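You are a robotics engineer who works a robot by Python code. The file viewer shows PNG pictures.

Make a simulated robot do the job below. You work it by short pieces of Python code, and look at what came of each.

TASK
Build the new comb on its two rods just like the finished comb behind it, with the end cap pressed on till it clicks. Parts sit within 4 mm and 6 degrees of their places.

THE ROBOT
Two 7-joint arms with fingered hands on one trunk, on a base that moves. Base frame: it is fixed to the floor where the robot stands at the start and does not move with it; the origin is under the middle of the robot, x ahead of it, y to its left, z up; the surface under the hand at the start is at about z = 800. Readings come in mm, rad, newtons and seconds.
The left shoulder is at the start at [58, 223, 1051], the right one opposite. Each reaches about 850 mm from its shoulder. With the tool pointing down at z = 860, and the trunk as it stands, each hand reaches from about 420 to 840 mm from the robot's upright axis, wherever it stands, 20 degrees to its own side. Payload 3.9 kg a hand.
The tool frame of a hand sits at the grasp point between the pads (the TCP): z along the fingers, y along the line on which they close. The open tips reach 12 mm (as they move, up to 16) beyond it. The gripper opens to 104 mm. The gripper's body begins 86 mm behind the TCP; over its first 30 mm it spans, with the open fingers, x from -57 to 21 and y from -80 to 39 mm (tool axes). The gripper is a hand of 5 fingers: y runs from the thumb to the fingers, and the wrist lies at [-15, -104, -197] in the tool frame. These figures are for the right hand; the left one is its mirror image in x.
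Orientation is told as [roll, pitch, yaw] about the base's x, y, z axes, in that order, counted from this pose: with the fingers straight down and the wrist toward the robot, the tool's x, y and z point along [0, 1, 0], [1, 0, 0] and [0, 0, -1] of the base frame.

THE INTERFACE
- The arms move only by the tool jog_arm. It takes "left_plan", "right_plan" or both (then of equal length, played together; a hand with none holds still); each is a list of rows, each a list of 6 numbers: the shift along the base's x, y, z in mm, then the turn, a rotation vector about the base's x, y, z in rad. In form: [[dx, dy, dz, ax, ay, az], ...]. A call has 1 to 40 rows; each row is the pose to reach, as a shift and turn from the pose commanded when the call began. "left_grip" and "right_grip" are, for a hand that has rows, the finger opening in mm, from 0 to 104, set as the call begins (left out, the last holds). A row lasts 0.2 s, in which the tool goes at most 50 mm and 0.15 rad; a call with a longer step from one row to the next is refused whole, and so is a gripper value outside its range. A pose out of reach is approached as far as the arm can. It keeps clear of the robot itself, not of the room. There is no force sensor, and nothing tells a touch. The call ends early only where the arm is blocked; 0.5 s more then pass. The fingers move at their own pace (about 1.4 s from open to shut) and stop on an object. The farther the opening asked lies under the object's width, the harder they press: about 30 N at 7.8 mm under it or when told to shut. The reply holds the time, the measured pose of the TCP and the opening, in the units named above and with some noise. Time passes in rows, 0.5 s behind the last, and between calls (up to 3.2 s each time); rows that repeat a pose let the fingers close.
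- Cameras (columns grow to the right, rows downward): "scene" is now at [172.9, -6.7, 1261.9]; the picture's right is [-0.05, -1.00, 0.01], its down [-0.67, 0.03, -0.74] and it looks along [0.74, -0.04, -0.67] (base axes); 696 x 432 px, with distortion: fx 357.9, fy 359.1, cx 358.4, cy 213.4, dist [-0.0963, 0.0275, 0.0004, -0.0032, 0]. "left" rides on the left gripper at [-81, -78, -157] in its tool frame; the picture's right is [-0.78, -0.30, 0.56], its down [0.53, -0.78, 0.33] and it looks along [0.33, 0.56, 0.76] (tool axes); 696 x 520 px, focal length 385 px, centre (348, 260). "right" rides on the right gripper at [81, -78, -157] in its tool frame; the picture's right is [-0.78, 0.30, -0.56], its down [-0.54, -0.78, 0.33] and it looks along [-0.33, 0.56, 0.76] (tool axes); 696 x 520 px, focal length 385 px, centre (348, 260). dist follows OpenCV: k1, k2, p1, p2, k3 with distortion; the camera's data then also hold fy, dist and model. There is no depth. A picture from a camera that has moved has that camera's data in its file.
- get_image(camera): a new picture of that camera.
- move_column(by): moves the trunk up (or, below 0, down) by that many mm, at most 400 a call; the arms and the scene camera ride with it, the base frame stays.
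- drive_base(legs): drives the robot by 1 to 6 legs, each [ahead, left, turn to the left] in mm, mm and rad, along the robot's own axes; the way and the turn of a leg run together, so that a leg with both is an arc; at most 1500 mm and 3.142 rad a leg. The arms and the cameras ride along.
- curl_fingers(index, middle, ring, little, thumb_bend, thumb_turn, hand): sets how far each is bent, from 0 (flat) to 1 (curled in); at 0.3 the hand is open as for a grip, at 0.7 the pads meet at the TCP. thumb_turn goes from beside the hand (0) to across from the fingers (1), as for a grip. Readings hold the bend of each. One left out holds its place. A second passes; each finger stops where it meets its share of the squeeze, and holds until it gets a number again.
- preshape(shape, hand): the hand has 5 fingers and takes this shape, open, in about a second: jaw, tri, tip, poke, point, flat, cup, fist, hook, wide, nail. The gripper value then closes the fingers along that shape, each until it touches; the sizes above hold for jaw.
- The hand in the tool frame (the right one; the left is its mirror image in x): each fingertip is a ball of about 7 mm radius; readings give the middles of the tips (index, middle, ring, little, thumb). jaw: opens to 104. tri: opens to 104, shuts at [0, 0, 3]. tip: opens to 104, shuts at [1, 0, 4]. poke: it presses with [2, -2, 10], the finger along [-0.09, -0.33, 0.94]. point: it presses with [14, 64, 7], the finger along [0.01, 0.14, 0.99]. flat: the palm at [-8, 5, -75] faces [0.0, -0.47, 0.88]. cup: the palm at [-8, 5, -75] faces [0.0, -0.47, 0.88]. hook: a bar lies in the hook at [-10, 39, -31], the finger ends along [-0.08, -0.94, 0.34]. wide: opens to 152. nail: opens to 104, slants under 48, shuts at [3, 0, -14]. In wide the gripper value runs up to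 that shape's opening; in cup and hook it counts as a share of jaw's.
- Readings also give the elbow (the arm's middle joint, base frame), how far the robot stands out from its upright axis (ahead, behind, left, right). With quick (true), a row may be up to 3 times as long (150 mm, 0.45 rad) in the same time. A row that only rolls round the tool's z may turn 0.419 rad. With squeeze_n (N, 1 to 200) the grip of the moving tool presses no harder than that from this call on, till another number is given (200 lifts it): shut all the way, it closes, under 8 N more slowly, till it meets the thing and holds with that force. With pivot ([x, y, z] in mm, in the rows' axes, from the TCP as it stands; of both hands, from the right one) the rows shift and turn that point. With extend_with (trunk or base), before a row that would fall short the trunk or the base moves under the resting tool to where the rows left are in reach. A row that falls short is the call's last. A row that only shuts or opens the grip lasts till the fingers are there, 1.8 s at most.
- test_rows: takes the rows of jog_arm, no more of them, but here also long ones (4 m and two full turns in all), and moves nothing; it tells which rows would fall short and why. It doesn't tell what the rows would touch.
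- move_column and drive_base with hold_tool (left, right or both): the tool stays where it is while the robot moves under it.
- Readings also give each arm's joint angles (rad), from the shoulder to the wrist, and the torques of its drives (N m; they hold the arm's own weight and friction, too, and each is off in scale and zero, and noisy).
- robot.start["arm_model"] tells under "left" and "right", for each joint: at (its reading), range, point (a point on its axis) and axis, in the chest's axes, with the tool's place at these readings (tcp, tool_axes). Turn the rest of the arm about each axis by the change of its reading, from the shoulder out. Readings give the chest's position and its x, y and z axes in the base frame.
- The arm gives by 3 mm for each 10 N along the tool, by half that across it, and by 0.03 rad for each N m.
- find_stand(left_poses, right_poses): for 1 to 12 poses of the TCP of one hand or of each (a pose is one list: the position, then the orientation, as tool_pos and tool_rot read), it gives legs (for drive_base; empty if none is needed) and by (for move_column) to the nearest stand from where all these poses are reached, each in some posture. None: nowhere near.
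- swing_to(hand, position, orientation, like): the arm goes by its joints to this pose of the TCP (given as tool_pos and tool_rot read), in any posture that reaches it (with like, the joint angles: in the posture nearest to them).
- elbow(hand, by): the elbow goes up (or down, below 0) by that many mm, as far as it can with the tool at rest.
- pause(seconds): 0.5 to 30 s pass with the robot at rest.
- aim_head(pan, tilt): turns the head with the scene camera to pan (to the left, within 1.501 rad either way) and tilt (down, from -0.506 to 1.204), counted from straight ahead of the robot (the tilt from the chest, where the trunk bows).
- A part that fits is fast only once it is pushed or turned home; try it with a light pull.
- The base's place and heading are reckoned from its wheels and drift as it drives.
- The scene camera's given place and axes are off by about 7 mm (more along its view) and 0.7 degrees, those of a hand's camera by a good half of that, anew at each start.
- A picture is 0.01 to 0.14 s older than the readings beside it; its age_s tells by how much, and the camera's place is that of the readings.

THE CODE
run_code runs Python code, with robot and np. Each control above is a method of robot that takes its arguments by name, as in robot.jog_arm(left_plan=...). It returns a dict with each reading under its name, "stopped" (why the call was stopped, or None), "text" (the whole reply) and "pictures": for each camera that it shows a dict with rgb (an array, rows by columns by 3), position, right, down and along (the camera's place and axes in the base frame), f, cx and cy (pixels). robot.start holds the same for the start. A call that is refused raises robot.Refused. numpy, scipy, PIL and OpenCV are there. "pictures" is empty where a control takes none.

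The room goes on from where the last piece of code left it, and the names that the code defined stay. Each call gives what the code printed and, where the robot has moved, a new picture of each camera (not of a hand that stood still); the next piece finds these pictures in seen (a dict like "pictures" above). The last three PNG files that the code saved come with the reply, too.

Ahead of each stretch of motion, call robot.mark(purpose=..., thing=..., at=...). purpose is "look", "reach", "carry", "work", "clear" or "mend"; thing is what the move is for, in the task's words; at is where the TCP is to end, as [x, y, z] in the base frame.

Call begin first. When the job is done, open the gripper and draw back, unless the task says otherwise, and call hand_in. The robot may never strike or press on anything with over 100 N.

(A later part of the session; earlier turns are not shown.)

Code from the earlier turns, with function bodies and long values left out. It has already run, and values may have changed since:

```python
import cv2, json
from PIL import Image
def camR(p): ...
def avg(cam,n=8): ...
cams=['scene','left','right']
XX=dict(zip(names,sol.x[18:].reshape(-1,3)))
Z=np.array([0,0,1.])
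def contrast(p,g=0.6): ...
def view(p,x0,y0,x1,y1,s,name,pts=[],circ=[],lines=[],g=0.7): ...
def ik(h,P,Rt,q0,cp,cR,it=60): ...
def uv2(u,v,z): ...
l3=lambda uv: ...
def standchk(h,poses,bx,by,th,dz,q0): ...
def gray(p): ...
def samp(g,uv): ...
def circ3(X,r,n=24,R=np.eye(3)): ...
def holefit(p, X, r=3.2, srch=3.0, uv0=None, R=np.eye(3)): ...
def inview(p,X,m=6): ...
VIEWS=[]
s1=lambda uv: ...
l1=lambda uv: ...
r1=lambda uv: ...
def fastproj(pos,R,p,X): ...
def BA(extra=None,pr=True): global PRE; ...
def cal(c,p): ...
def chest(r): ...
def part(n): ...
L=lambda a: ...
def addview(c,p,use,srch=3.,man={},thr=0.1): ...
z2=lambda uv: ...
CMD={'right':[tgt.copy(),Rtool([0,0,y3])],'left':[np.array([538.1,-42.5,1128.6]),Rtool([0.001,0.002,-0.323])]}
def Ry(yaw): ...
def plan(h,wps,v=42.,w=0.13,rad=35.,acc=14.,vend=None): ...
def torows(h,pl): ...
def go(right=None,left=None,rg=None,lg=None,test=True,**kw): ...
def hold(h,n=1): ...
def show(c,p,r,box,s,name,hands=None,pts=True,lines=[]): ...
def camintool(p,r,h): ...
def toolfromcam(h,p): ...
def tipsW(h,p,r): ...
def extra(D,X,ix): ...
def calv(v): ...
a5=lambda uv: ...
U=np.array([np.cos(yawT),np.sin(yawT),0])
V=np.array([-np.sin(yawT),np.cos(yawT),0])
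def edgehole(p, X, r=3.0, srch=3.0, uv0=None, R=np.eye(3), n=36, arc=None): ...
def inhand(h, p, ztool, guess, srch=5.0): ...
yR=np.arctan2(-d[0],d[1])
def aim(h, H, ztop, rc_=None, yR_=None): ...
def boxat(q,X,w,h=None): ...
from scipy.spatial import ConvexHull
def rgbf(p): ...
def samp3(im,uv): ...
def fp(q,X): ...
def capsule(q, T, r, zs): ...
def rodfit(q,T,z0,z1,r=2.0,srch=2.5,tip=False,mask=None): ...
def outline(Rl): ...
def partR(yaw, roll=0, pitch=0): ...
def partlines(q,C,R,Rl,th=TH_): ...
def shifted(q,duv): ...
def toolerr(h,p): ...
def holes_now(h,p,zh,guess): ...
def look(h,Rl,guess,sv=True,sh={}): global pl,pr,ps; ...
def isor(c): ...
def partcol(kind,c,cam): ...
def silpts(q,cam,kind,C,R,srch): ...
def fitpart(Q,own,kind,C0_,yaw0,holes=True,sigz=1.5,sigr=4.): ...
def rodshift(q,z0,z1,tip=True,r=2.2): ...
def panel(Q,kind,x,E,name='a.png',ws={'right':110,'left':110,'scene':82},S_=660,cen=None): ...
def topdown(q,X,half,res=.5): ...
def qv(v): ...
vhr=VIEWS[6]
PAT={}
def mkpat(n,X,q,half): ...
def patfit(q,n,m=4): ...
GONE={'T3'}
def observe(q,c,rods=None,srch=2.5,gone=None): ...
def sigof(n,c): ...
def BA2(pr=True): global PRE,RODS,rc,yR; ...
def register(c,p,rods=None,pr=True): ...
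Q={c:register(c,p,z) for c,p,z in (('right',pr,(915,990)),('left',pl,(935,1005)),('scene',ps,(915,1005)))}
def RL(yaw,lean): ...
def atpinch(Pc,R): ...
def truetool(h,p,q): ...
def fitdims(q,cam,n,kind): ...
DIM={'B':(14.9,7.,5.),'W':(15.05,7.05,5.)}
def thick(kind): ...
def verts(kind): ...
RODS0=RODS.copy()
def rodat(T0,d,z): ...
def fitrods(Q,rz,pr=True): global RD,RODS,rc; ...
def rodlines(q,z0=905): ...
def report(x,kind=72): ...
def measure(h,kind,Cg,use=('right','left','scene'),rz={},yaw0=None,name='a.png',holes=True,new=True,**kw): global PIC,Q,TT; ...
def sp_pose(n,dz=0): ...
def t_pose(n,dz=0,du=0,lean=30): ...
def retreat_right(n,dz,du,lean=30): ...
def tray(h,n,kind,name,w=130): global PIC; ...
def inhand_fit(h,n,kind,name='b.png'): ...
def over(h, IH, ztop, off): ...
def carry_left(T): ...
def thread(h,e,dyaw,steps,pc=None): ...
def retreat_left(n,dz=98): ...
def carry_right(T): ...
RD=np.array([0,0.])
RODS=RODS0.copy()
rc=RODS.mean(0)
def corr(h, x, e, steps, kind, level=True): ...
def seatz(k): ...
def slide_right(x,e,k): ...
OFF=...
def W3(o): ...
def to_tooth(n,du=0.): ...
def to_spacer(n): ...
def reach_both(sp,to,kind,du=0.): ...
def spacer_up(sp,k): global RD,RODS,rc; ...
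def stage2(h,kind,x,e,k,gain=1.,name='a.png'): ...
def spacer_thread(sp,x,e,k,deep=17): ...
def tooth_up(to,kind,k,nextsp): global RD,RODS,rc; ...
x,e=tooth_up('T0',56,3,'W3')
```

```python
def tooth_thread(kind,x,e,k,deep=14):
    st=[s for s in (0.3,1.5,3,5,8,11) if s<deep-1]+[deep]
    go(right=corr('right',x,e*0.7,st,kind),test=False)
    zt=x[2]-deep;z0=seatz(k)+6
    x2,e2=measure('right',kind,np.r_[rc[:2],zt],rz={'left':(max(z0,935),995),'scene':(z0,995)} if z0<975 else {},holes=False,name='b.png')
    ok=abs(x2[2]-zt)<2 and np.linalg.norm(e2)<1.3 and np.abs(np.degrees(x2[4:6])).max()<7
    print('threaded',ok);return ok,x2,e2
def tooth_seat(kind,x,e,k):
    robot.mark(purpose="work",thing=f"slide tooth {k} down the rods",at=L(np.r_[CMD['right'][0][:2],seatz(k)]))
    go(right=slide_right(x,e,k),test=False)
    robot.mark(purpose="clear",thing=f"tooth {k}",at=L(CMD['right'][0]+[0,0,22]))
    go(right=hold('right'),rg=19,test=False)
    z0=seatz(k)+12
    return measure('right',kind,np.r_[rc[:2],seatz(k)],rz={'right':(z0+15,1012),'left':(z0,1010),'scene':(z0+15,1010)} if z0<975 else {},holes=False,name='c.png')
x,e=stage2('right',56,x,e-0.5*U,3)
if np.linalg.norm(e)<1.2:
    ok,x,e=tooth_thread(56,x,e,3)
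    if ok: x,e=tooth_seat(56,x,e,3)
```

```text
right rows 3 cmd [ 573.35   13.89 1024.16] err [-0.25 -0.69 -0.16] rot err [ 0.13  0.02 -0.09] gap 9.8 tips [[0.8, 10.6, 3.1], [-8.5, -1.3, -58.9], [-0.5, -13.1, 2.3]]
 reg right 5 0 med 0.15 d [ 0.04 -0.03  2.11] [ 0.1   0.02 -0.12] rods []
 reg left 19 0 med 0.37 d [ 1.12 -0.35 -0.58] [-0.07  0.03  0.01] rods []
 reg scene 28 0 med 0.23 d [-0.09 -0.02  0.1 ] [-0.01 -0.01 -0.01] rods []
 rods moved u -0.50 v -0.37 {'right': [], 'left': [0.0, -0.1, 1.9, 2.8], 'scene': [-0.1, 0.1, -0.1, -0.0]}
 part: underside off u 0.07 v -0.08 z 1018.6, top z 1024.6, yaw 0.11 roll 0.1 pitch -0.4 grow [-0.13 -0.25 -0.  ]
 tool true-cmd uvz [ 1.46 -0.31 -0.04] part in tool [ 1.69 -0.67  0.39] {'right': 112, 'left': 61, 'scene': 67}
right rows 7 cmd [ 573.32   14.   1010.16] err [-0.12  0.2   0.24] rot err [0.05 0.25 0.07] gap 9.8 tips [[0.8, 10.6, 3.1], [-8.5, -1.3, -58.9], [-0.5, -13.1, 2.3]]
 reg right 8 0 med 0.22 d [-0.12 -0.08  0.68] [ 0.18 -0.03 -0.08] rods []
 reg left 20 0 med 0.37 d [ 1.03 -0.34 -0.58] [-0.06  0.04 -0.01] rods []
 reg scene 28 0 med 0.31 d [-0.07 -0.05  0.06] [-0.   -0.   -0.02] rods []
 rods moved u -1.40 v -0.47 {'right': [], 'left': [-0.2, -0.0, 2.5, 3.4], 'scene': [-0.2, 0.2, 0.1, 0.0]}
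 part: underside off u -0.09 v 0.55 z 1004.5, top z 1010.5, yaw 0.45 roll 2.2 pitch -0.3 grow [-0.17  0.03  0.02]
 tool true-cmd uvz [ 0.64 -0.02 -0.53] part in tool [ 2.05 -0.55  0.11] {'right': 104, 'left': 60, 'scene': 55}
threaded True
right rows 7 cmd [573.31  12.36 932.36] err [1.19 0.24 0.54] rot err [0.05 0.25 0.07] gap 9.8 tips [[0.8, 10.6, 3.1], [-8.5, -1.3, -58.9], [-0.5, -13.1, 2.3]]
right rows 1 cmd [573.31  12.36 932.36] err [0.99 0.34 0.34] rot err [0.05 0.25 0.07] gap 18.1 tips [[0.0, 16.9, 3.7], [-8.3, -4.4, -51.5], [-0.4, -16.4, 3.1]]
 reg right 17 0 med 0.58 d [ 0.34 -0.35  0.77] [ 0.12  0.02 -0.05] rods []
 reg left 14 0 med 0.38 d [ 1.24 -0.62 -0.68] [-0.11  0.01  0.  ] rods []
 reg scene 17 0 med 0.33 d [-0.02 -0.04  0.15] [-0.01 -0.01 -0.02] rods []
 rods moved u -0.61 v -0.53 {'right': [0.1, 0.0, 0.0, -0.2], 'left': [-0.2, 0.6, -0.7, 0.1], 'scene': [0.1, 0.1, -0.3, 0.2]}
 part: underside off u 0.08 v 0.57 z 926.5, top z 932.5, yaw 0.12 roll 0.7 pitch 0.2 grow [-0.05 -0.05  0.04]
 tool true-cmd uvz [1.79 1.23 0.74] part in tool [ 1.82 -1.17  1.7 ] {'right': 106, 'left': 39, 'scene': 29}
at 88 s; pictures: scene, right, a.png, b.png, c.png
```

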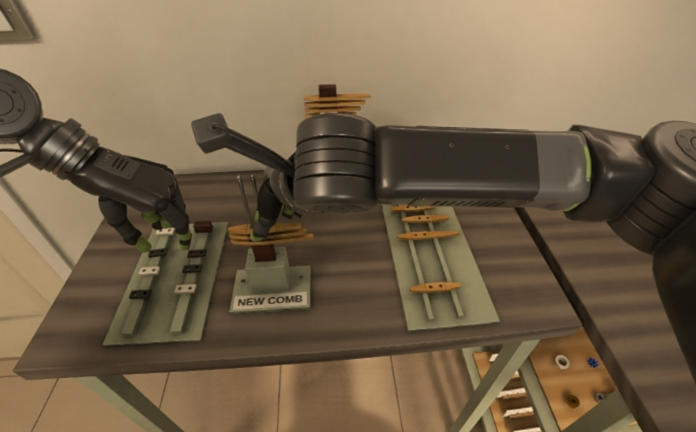

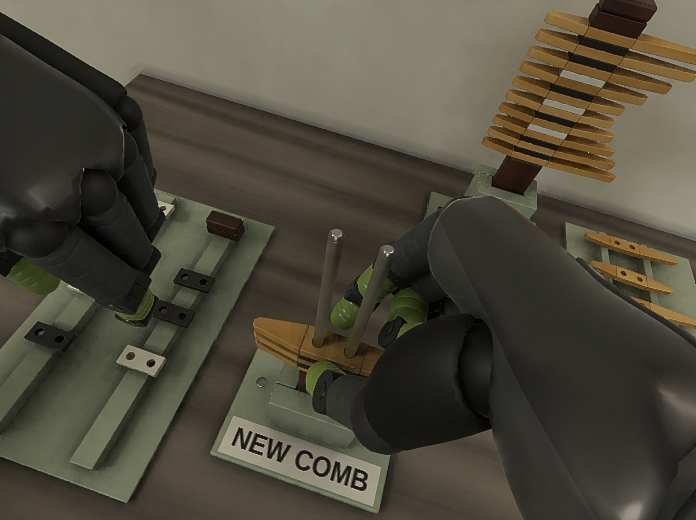

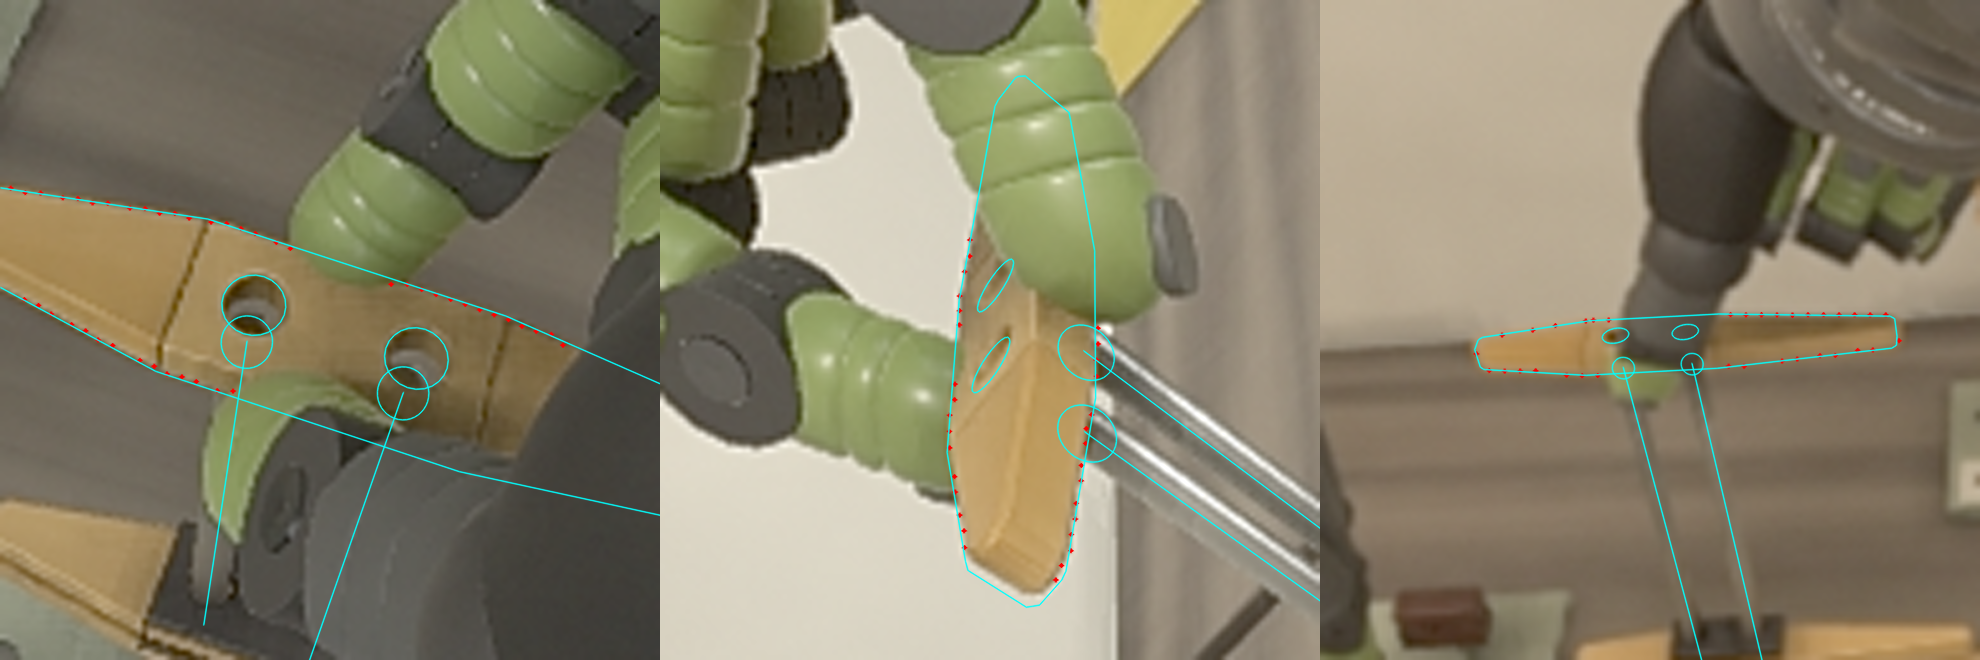

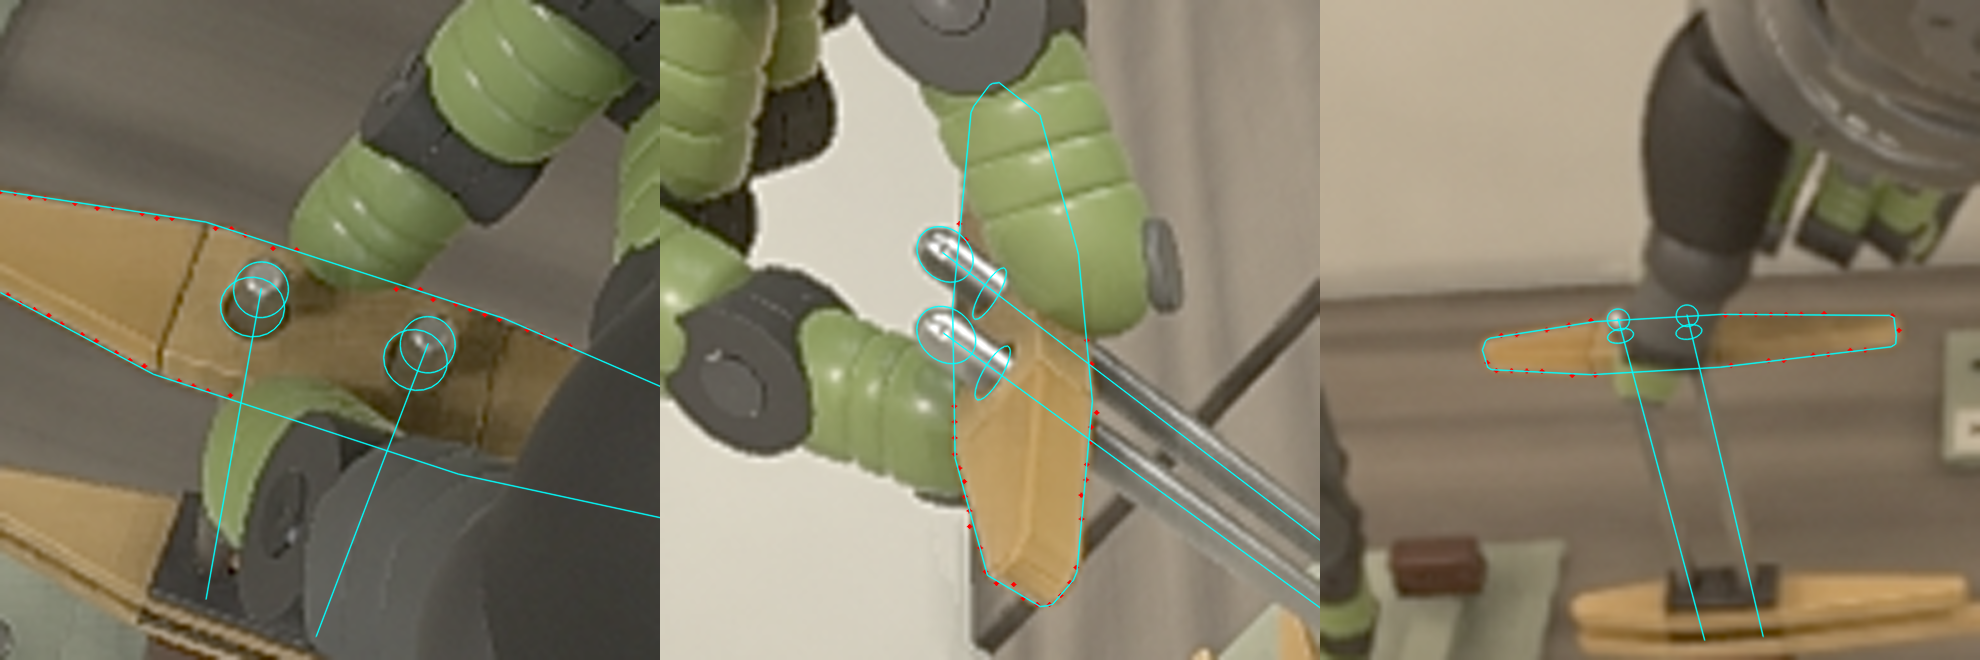

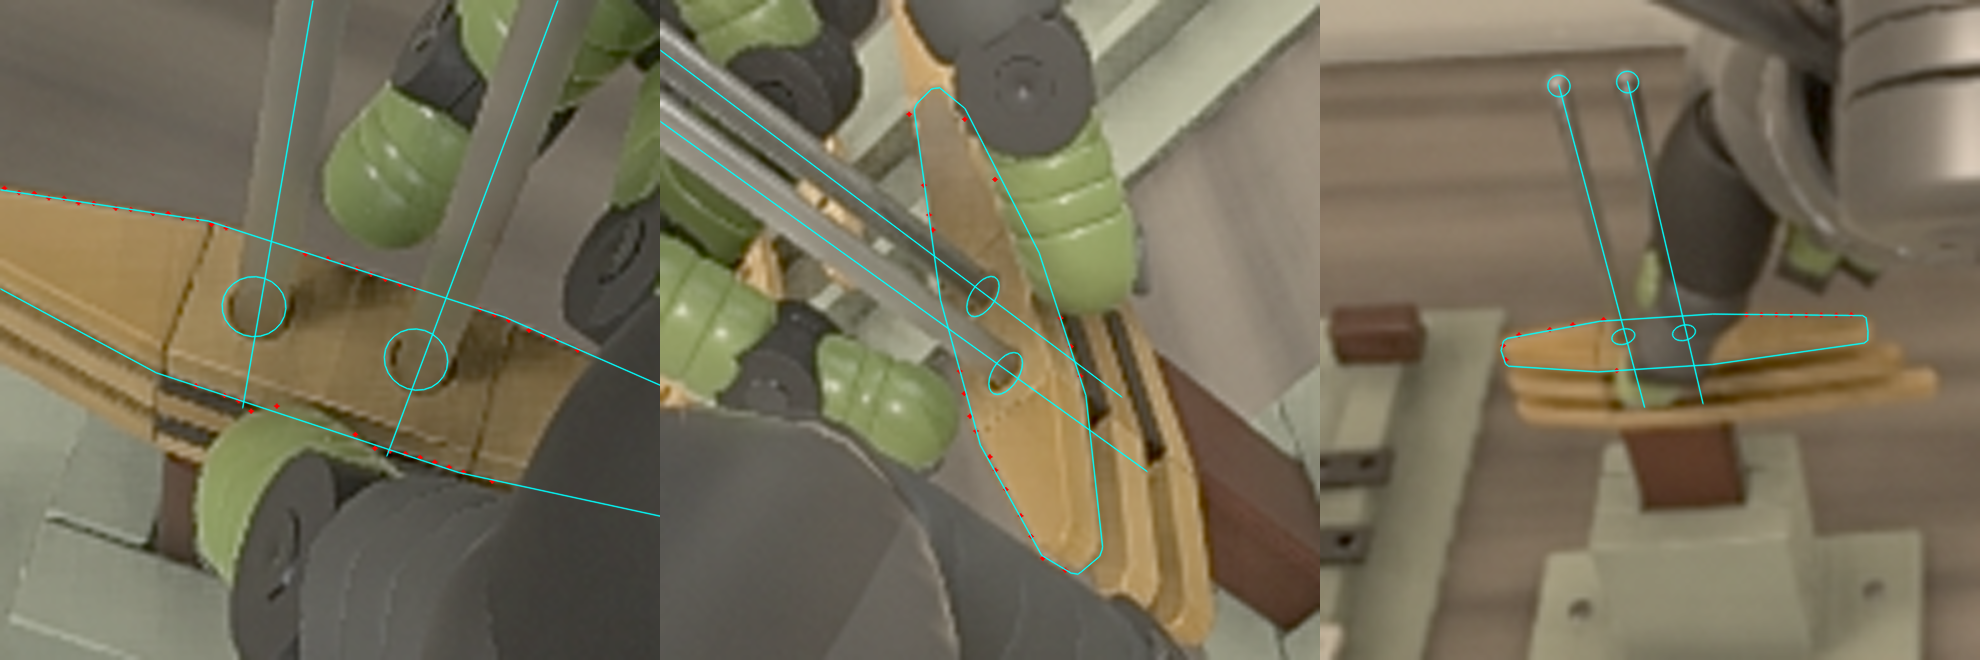

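```python
def mosaic(q,z,u0=420,u1=860,v0=-200,v1=430,res=.5):
    us=np.arange(u1,u0,-res);vs=np.arange(v1,v0,-res);G=us[:,None,None]*U+vs[None,:,None]*V+z*Z
    Xc=(G.reshape(-1,3)-q['position'])@camR(q)[:,2];uv=fp(q,G.reshape(-1,3));uv[Xc<20]=-10;uv=uv.reshape(len(us),len(vs),2).astype(np.float32)
    return cv2.remap(contrast(q,.7),uv[...,0],uv[...,1],cv2.INTER_CUBIC)
REF={'r3':Q['right'],'l3':Q['left'],'s':qv(VIEWS[3]),'lA0':qv(VIEWS[1]),'lA1':qv(VIEWS[4]),'rh':qv(vhr),'r10':qv(VIEWS[10]),'rA0':qv(VIEWS[2])}
Image.fromarray(mosaic(REF['r3'],804.7)).save('a.png');Image.fromarray(mosaic(REF['l3'],804.7)).save('b.png');Image.fromarray(mosaic(REF['rA0'],804.7)).save('c.png')
for n in ['mFL','mFR','mBL','mBR','tBL','tBR','tFR','nFL','nBL','nBR','nsR','fsL','fsR']:print(n,round(XX[n]@U,1),round(XX[n]@V,1),XX[n][2].round(1))
```

```text
mFL 447.4 -23.5 805.1
mFR 446.2 -162.3 805.1
mBL 825.3 -24.9 805.1
mBR 824.4 -163.8 805.1
tBL 698.0 410.9 805.1
tBR 696.8 270.8 805.1
tFR 458.4 271.4 805.1
nFL 499.3 235.4 809.9
nBL 575.1 234.7 809.9
nBR 575.4 116.2 809.9
nsR 551.9 130.3 811.1
fsL 780.9 116.6 811.1
fsR 780.5 24.7 811.1
at 88 s; pictures: a.png, b.png, c.png
```

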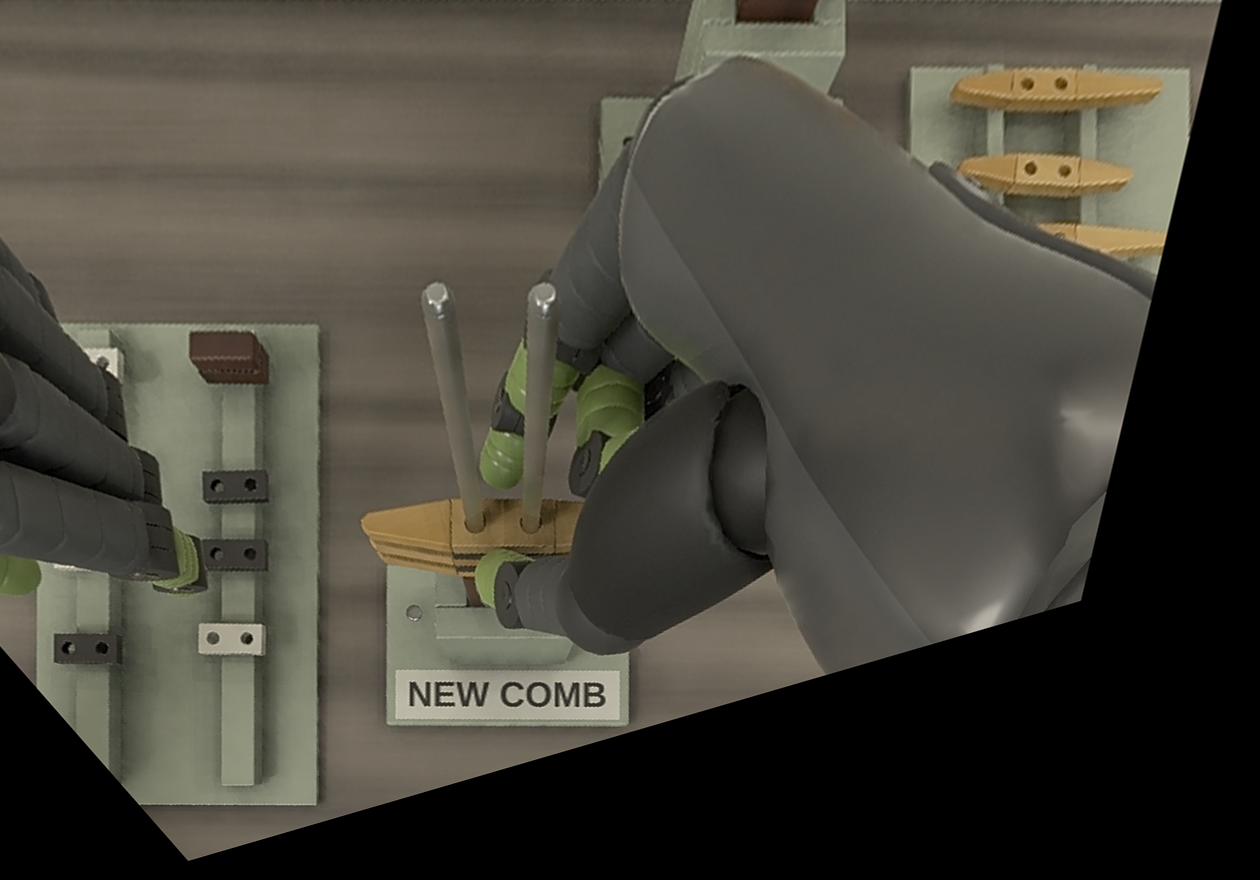

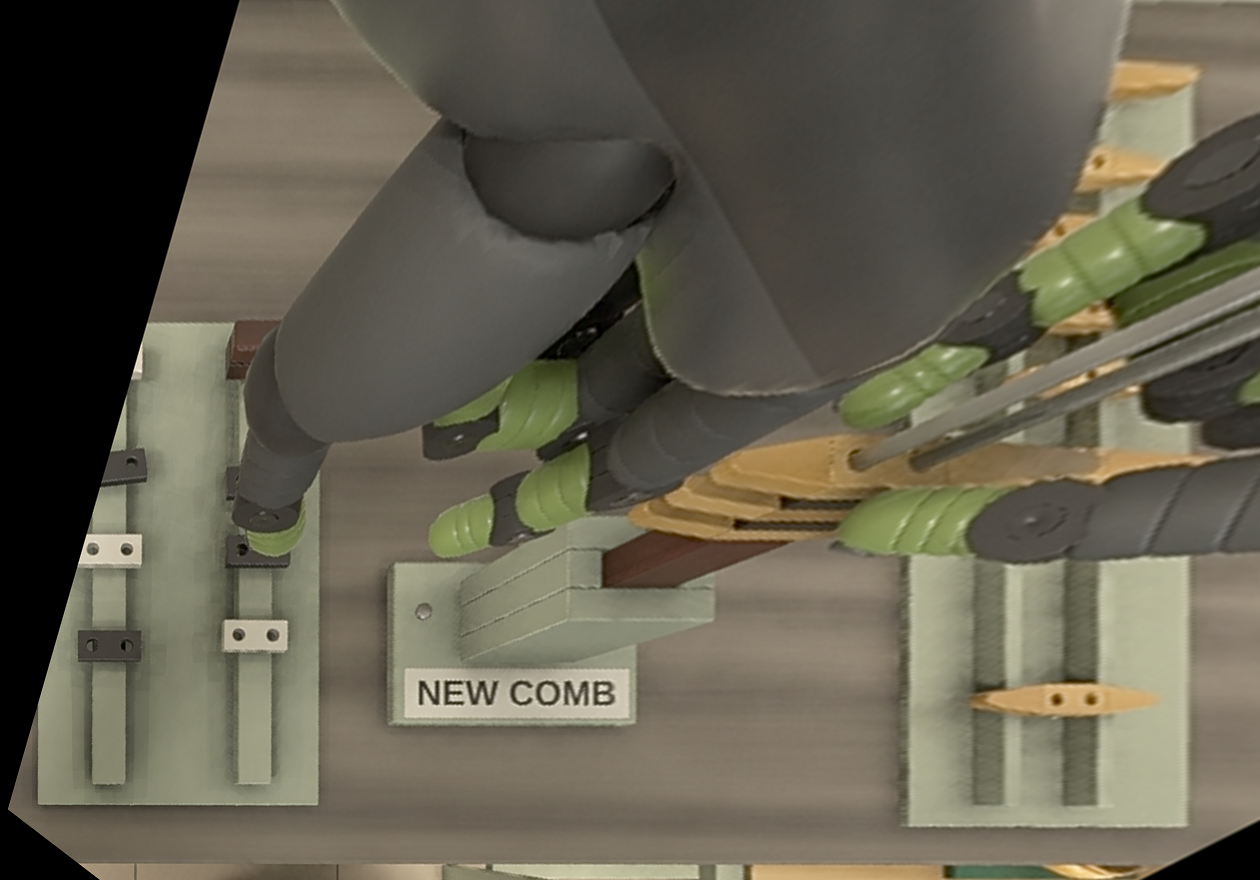

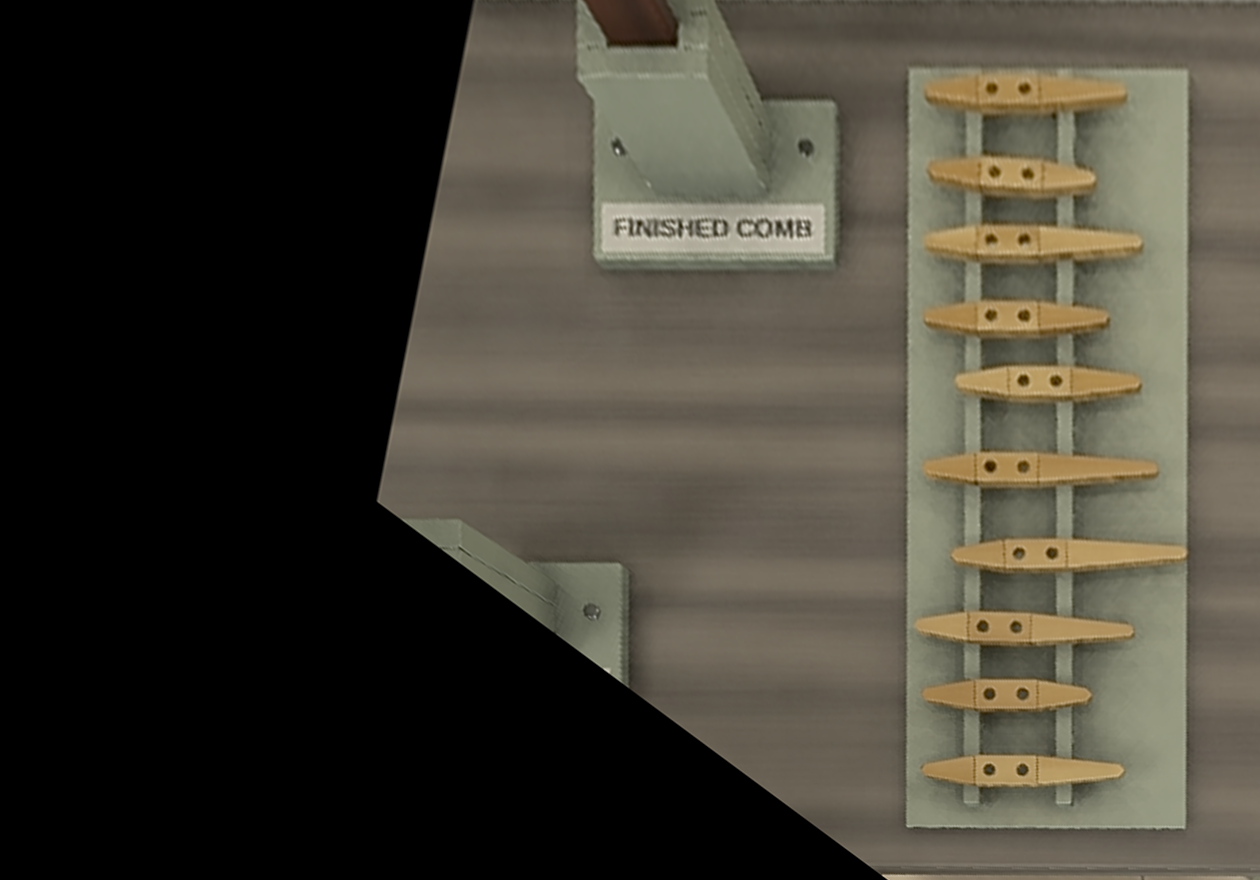

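```python
CP={}
def mz(px,py,z=804.7): return (860-py*.5)*U+(430-px*.5)*V+z*Z
CORN={'tBR':(319,324),'tFR':(318,805),'tFL':(38,805),'tBL':(38,324),'mFL':(907,827),'mFR':(1187,827),'mBL':(908,68),'mBR':(1189,68)}
SRC={'right':dict(tBR='r3',tFR='r3',tFL='l3',tBL='lA0',mFL='rA0',mFR='rA0',mBL='rA0',mBR='rA0'),'left':dict(tBR='lA0',tFR='l3',tFL='l3',tBL='lA0',mFL='l3',mFR='l3',mBL='lA1',mBR='lA1'),'scene':{k:'s' for k in CORN}}
for c in cams:
    for k,(px,py) in CORN.items():
        n='c'+c[0]+k;mkpat(n,mz(px,py),REF[SRC[c][k]],9 if c!='scene' else 12);CP[n]=c
_pf=patfit
def observe(q,c,rods=None,srch=2.5,gone=None):
    o={};gone=GONE if gone is None else gone
    for n in PAT:
        if CP.get(n,c)!=c:continue
        uv,s=patfit(q,n)
        if s>(.93 if n in CP else .7 if c=='scene' else .8):o[n]=uv
    im=rgbf(q)
    for n in XX:
        if len(n)==3 and n[0] in 'TWB' and n[:2] not in gone and inview(q,XX[n],8):
            if c=='scene' and n[0]=='B':continue
            ring=samp3(im,fp(q,circ3(XX[n],4.6,12)))
            if partcol(n[0] if n[0]!='T' else 40,ring,c).mean()<(.8 if n[0]!='W' else .5):continue
            big=385/np.linalg.norm(XX[n]-q['position'])>.95
            if n[0]=='B' and not big:continue
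            uv,s=(edgehole(q,XX[n],3.,srch) if big else holefit(q,XX[n],3.2,srch))
            if s>(.3 if big else .08):o[n]=uv
    return o,[]
def sigof(n,c): return 0.4 if n in CP else 0.2 if n[:2] in('nl','fl') else 0.25
for c in cams:
    q=register(c,PIC[c]);o,_=observe(q,c);print({n:np.round(o[n]-fp(q,XX[n])[0],1).tolist() for n in o if n in CP})
def rzfor(h,k):
    z0=seatz(k)+(12 if h=='left' else 6)
    if h=='left':return {'left':(z0,1000),'scene':(z0,1005)} if z0<985 else {}
    return {'left':(max(z0,990),1012),'scene':(z0,1005)} if z0<992 else {'left':(z0-3,1013)} if z0<1008 else {}
def stage2(h,kind,x,e,k,gain=1.,name='a.png'):
    d=max(x[2]-thick(kind)-1019.4,0);xx=x.copy()
    if h=='left':xx[4:6]=0
    go(**{h:corr(h,xx,e*gain,(d*.4,d*.85,d),kind)},test=False)
    return measure(h,kind,np.r_[rc[:2],1019.4+thick(kind)],use=('left','scene') if h=='left' else ('right','left','scene'),rz=rzfor(h,k),name=name,sigr=2 if h=='left' else 4)
print([round(part(f'T{i}')[0]@V,1) for i in range(10)])
```

```text
reg scene 22 0 med 0.26 d [ 0.03 -0.06  0.09] [-0.01 -0.02 -0.03] rods []
{'cstBR': [0.3, 0.1], 'cstFR': [-0.1, 0.1], 'cstFL': [0.0, -0.1], 'csmFL': [-0.2, 0.1], 'csmFR': [-0.2, -0.0]}
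 reg left 16 0 med 0.33 d [ 1.24 -0.62 -0.68] [-0.11  0.01  0.  ] rods []
{'cltFR': [0.0, 0.0], 'clmFL': [-0.0, -0.0]}
 reg right 19 0 med 0.35 d [ 0.34 -0.43  0.77] [ 0.11  0.02 -0.06] rods []
{'crtBR': [-0.0, 0.0], 'crmBL': [0.8, -0.0]}
[np.float64(-76.0), np.float64(-76.1), np.float64(-72.9), np.float64(-90.3), np.float64(-76.5), np.float64(-92.3), np.float64(-76.7), np.float64(-76.9), np.float64(-78.7), np.float64(-77.1)]
at 88 s; pictures: none, as the robot has not moved
```

```python
LEAN=25
def t_goal(n,du,dv,dz):
    T=t_pose(n,dz,du,LEAN);return (T[0]+dv*V-W3(OFF['rt']),T[1])
def to_tooth(T,stop=0):
    P,R=CMD['right'];z=max(P[2]+20,900)
    w=[(np.r_[(P-22*V)[:2],z],R),(np.r_[(P-105*V)[:2],z+(2 if P[2]<950 else -8)],R)]
    a=plan('right',w+[(T[0]+[0,0,50],T[1]),(T[0]+[0,0,stop or 9],T[1])],rad=[14,50,24])
    return a if stop else a+[(T[0]+[0,0,4],T[1]),T]
def reach_both(sp,to,kind,T,stop=0,rg=None):
    robot.mark(purpose="reach",thing=f"next spacer ({'dark' if sp[0]=='B' else 'white'}) and next tooth",at=L(sp_pose(sp)[0]))
    r=go(right=to_tooth(T,stop),left=to_spacer(sp),rg=rg)
    etl,i1,ql=tray('left',sp,sp[0],None);etr,i2,qr=tray('right',to,kind,None);Image.fromarray(np.hstack([i1,i2])).save('c.png')
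    return etl,etr
OFF['rt']=np.array([1.15,0.4,-0.3])
TG=t_goal('T6',0.7,2,0.6)
etl,etr=reach_both('W3','T6',48,TG,stop=13,rg=16)
```

```text
right rows 12 cmd [ 640.44 -267.26  835.53] err [-1.24 -0.14 -0.43] rot err [ 0.04 -0.01  0.23] gap 16.4 tips [[0.3, 15.5, 3.3], [-8.3, -4.5, -46.7], [0.5, -15.8, 2.9]]
left rows 12 cmd [602.46 145.44 821.91] err [-1.36 -2.04 -0.11] rot err [-0.42  0.01 -0.39] gap 37.4 tips [[-0.3, 25.4, 4.2], [8.0, -3.8, -49.0], [-0.3, -27.1, 2.9]]
 reg left 19 0 med 0.37 d [ 0.49  0.26 -0.11] [ 0.02  0.08 -0.05] rods []
  left tool true-cmd uvz [ 0.13 -1.95  0.57] part mid in tool [-0.14 -0.63  3.76]
 reg right 11 0 med 0.25 d [-0.92  1.57 -0.08] [-0.07  0.07  0.07] rods []
  right tool true-cmd uvz [-1.12 -0.49 -0.1 ] part mid in tool [-6.55  1.22 15.33]
at 90 s; pictures: scene, right, left, c.png
```

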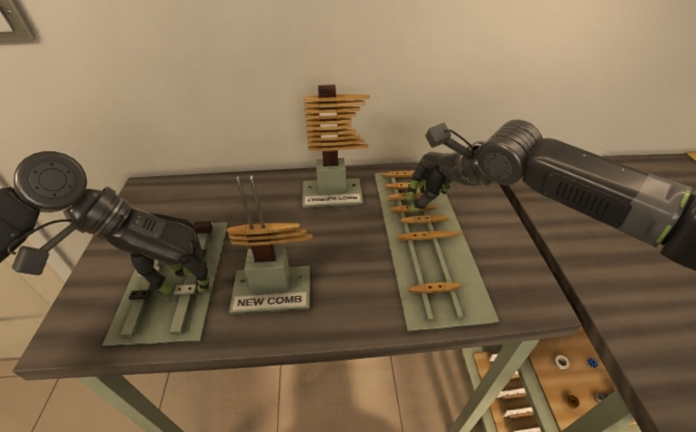

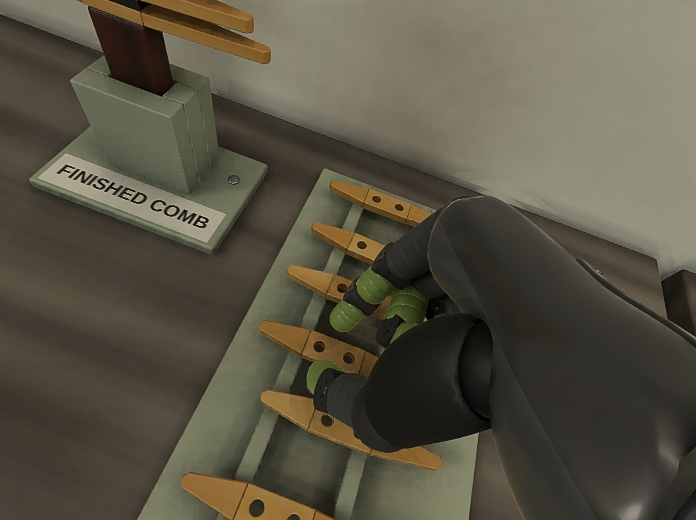

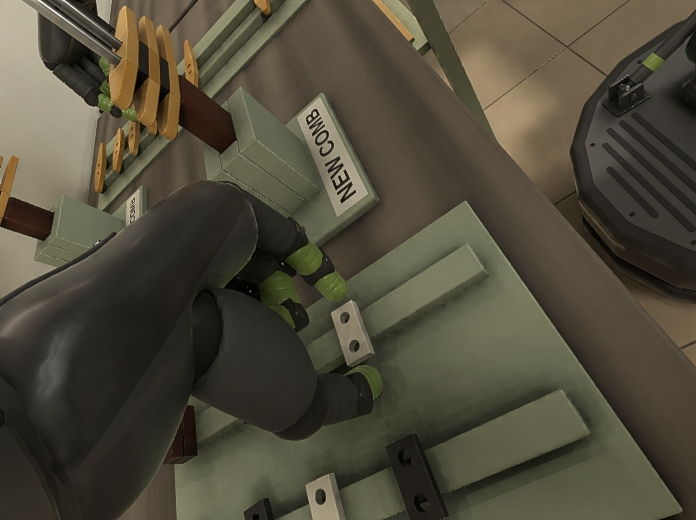

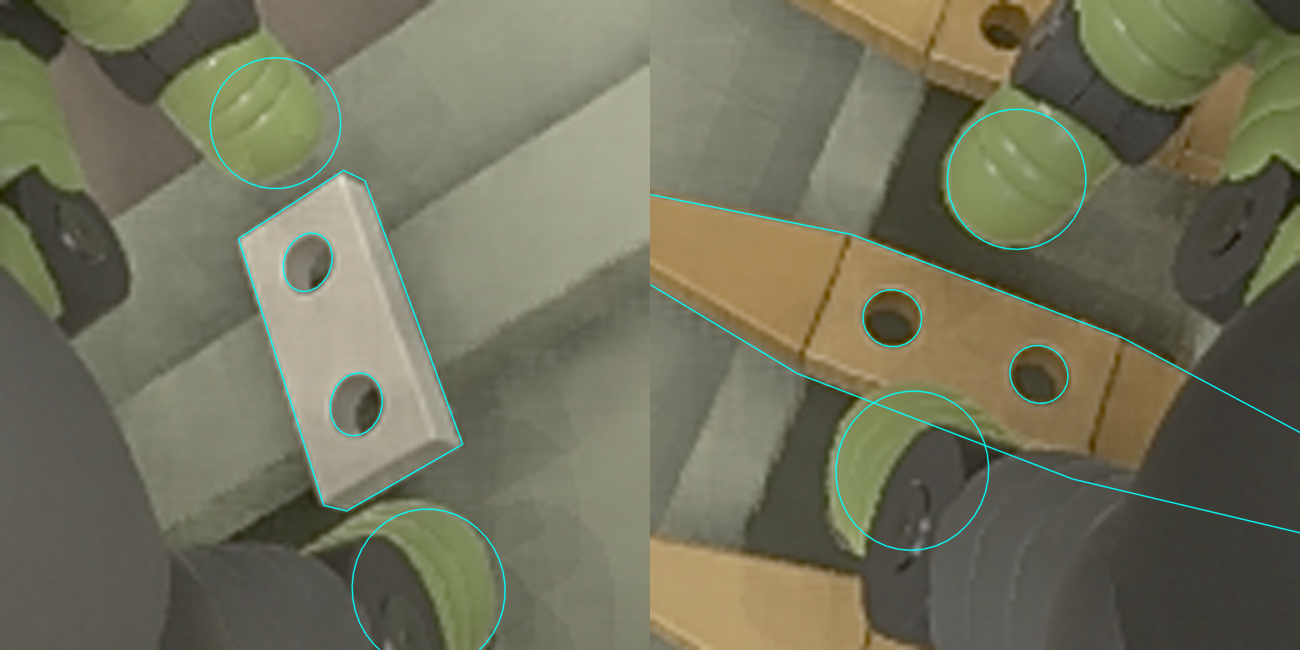

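```python
def spacer_up(sp,k,right=None):
    r=go(left=hold('left'),lg=0,squeeze_n=8,test=False);GONE.add(sp)
    assert 23<r['left_finger_gap']<30
    IH=inhand_fit('left',sp,sp[0],None);assert np.abs(IH[0]-[0,0,.7]).max()<3.5
    global RD,RODS,rc
    RD=-0.3*U[:2]-0.35*V[:2];RODS=np.array([rodat(T,RD,T[2]) for T in RODS0]);rc=RODS.mean(0)
    T=over('left',IH,1026.,OFF['lr'])
    robot.mark(purpose="carry",thing=f"spacer {k} ({'dark' if sp[0]=='B' else 'white'})",at=L(T[0]-[0,0,19]))
    r=go(left=carry_left(T),right=right)
    return measure('left',sp[0],np.r_[rc[:2],1026],use=('left','scene'),rz=rzfor('left',k),sigr=2)
P,R=CMD['right']
x,e=spacer_up('W3',3,right=[(P+2.0*U+0.5*V-[0,0,d],R) for d in (1,3,5)])
etr,i2,qr=tray('right','T6',48,'c.png')
```

```text
left rows 1 cmd [602.46 145.44 821.91] err [-1.26 -2.04 -0.11] rot err [-0.38  0.12 -0.39] gap 25.7 tips [[-0.3, 19.5, 5.0], [7.5, -4.1, -53.2], [-0.5, -20.9, 3.1]]
 reg left 17 0 med 0.39 d [0.56 0.45 0.09] [ 0.06  0.08 -0.07] rods []
 in hand [-0.34 -0.7   1.04] moved [-0.08  0.05 -0.02] yaw 0.94 roll,pitch [-0.34 -2.11]
right rows 10 cmd [ 642.5  -267.34  830.53] err [-0.7  -0.26 -0.23] rot err [ 0.15 -0.04  0.05] gap 16.4 tips [[0.3, 15.5, 3.3], [-8.3, -4.5, -46.7], [0.5, -15.8, 2.9]]
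left rows 10 cmd [ 575.63   13.98 1027.05] err [-2.23  0.12 -2.15] rot err [-0.23 -0.23 -0.37] gap 26.3 tips [[-0.3, 19.5, 5.0], [7.9, -2.6, -59.0], [0.2, -19.9, 2.4]]
 reg left 12 0 med 0.50 d [ 0.19 -0.1  -0.52] [ 0.02  0.02 -0.05] rods []
 reg scene 29 0 med 0.30 d [-0.01 -0.14 -0.06] [-0.01 -0.   -0.01] rods []
 rods moved u -0.14 v -0.23 {'left': [0.0, 0.1, -0.1, -0.1], 'scene': [0.0, -0.1, -0.1, 0.0]}
 part: underside off u -1.34 v 0.29 z 1020.6, top z 1025.6, yaw -1.16 roll -1.7 pitch -1.0 grow [-0.22 -0.04]
 tool true-cmd uvz [-1.89 -0.14 -1.83] part in tool [-0.69 -1.25 -0.36] {'left': 68, 'scene': 11}
 reg right 11 0 med 0.34 d [-1.39  0.59  0.34] [-0.04  0.06 -0.01] rods []
  right tool true-cmd uvz [ 0.17  0.08 -0.23] part mid in tool [-5.36 -2.09 10.23]
at 95 s; pictures: scene, right, left, a.png, c.png
```

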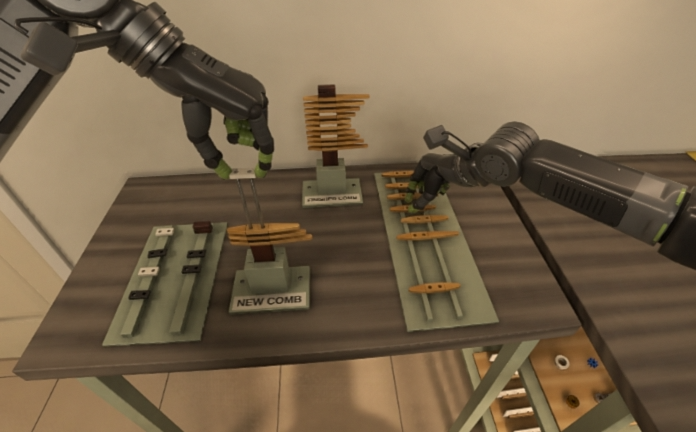

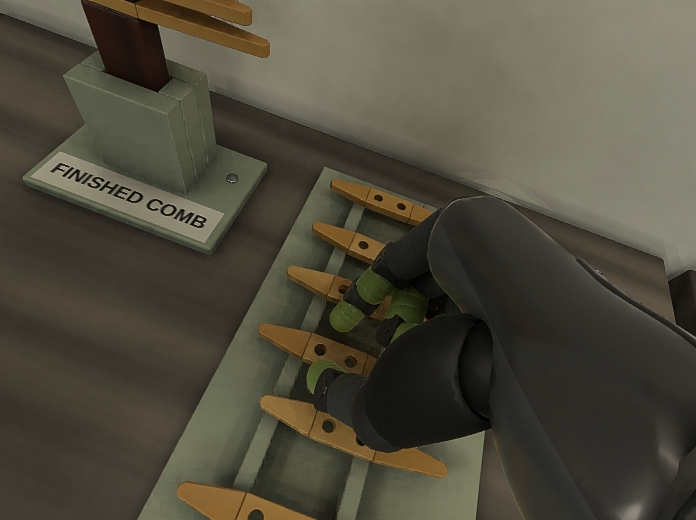

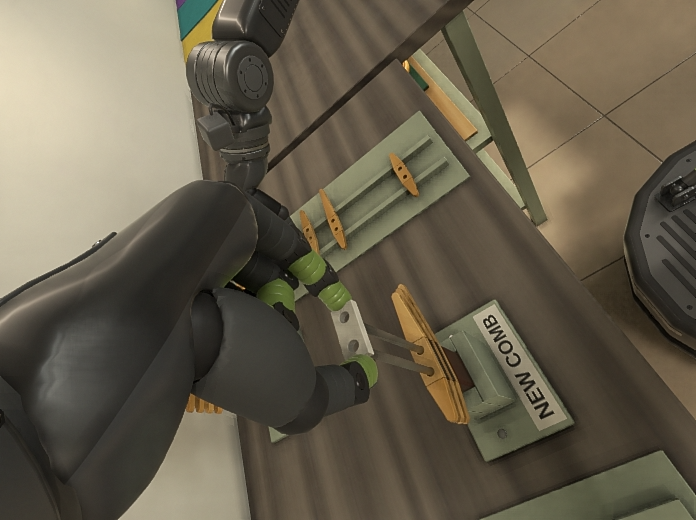

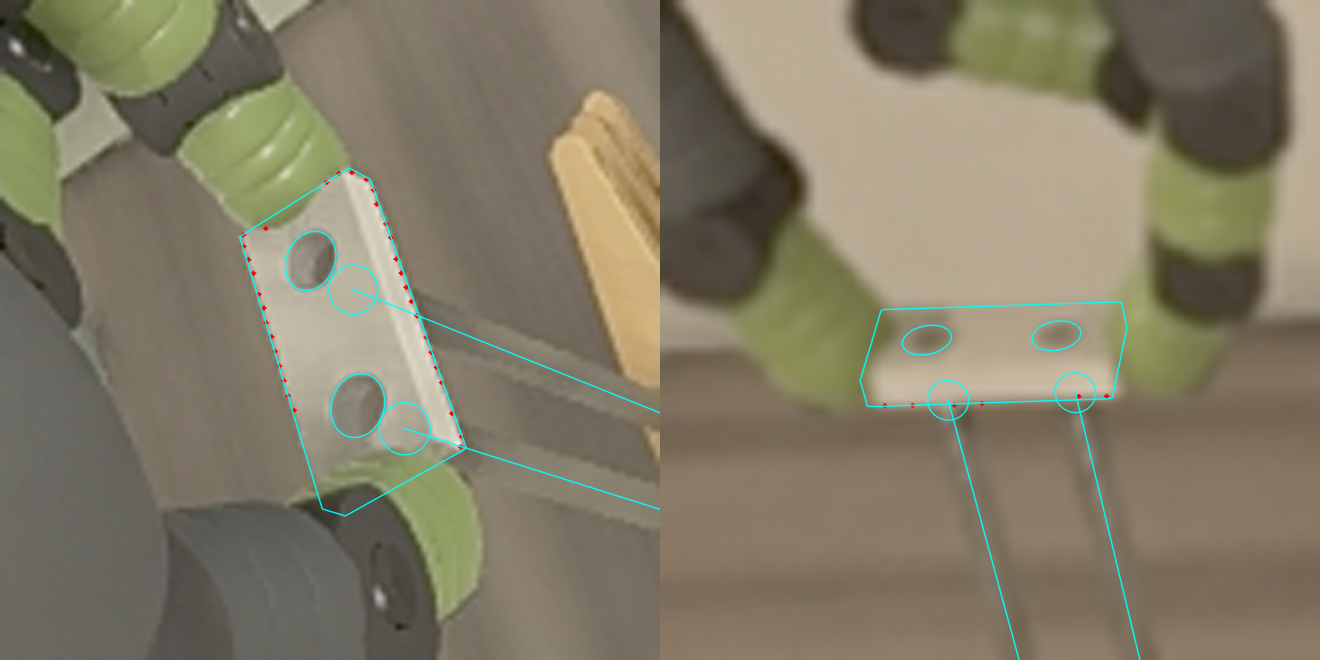

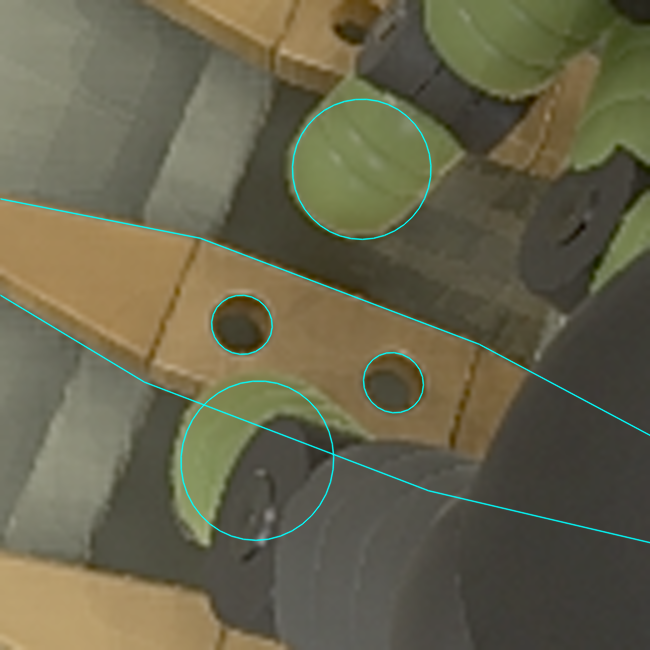

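```python
_sil=silpts
def silpts(q,cam,kind,C,R,srch):
    M,N,T=_sil(q,cam,kind,C,R,srch)
    if cam=='scene' and isinstance(kind,str):
        a,b,th=DIM[kind];im=rgbf(q);keep=np.abs(M[:,0])<a-2;M,N,T=M[keep],N[keep],T[keep]
        for s in (1,-1):
            m=np.array([[s*(a-.15),b,-th*f] for f in (.35,.5,.65)]);P=fp(q,C+m@R.T);n=fp(q,C+(m[1]+[s,0,0])@R.T)[0]-P[1];n/=np.linalg.norm(n)
            t=np.arange(-3.5,3.51,.1);pf=samp3(im,P[:,None]+t[None,:,None]*n).mean(0);ci,co=pf[t<-2.3].mean(0),pf[t>2.3].mean(0)
            if np.linalg.norm(ci-co)<18:continue
            f=(pf-ci)@(co-ci)/((co-ci)@(co-ci));d=t[0]+.1*np.sum(1-np.clip(f,0,1))-.05
            M=np.vstack([M,m,m]);N=np.vstack([N,np.tile(n,(6,1))]);T=np.vstack([T,P+d*n,P+d*n])
    return M,N,T
x,e=measure('left','W',x[:3],use=('left','scene'),rz=rzfor('left',3),sigr=2,new=False,name='b.png')
def stage2(h,kind,x,e,k,gain=1.,name='a.png',other=None):
    d=max(x[2]-thick(kind)-1019.4,0);xx=x.copy()
    if h=='left':xx[4:6]=0
    go(**{h:corr(h,xx,e*gain,(d*.4,d*.85,d),kind)},**(other or {}),test=False)
    return measure(h,kind,np.r_[rc[:2],1019.4+thick(kind)],use=('left','scene') if h=='left' else ('right','left','scene'),rz=rzfor(h,k),name=name,sigr=2 if h=='left' else 4)
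P,R=CMD['right']
x,e=stage2('left','W',x,e,3,0.85,other=dict(right=[(P-0.8*U-0.2*V-[0,0,d],R) for d in (2,5.5,7.8)]))
etr,i2,qr=tray('right','T6',48,'c.png')
```

```text
reg left 12 0 med 0.50 d [ 0.19 -0.1  -0.52] [ 0.02  0.02 -0.05] rods []
 reg scene 29 0 med 0.30 d [-0.01 -0.14 -0.06] [-0.01 -0.   -0.01] rods []
 rods moved u -0.14 v -0.20 {'left': [0.0, 0.1, -0.0, -0.1], 'scene': [-0.0, -0.0, -0.0, 0.0]}
 part: underside off u -0.67 v -0.47 z 1019.2, top z 1024.2, yaw -1.35 roll -1.6 pitch -0.8 grow [-0.1  -0.09]
 tool true-cmd uvz [-1.89 -0.14 -1.83] part in tool [ 0.   -0.56  1.01] {'left': 70, 'scene': 17}
right rows 3 cmd [ 641.67 -267.31  822.73] err [ 0.03 -0.99 -1.03] rot err [0.07 0.1  0.17] gap 16.4 tips [[0.3, 15.5, 3.3], [-8.3, -4.5, -46.7], [0.5, -15.8, 2.9]]
left rows 3 cmd [ 576.31   14.24 1027.05] err [-1.61 -0.64 -1.75] rot err [-0.26 -0.17 -0.12] gap 26.3 tips [[-0.3, 19.5, 5.0], [7.9, -2.6, -59.0], [0.2, -19.9, 2.4]]
 reg left 12 0 med 0.41 d [ 1.19 -0.24  0.01] [ 0.01  0.13 -0.05] rods []
 reg scene 30 0 med 0.23 d [-0.02 -0.16 -0.06] [-0.01 -0.01 -0.02] rods []
 rods moved u -0.00 v -0.15 {'left': [-0.1, 0.2, -0.3, 0.0], 'scene': [0.1, -0.1, 0.1, -0.1]}
 part: underside off u 0.68 v -0.80 z 1019.5, top z 1024.5, yaw -0.03 roll -2.0 pitch -0.6 grow [-0.14 -0.09]
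 tool true-cmd uvz [-0.96 -0.93 -1.6 ] part in tool [-0.04 -0.64  0.94] {'left': 72, 'scene': 21}
 reg right 11 0 med 0.29 d [-0.78 -0.22  1.31] [0.05 0.04 0.03] rods []
  right tool true-cmd uvz [-0.   -0.64 -0.05] part mid in tool [-1.29 -1.14  3.72]
at 96 s; pictures: scene, right, b.png, a.png, c.png
```

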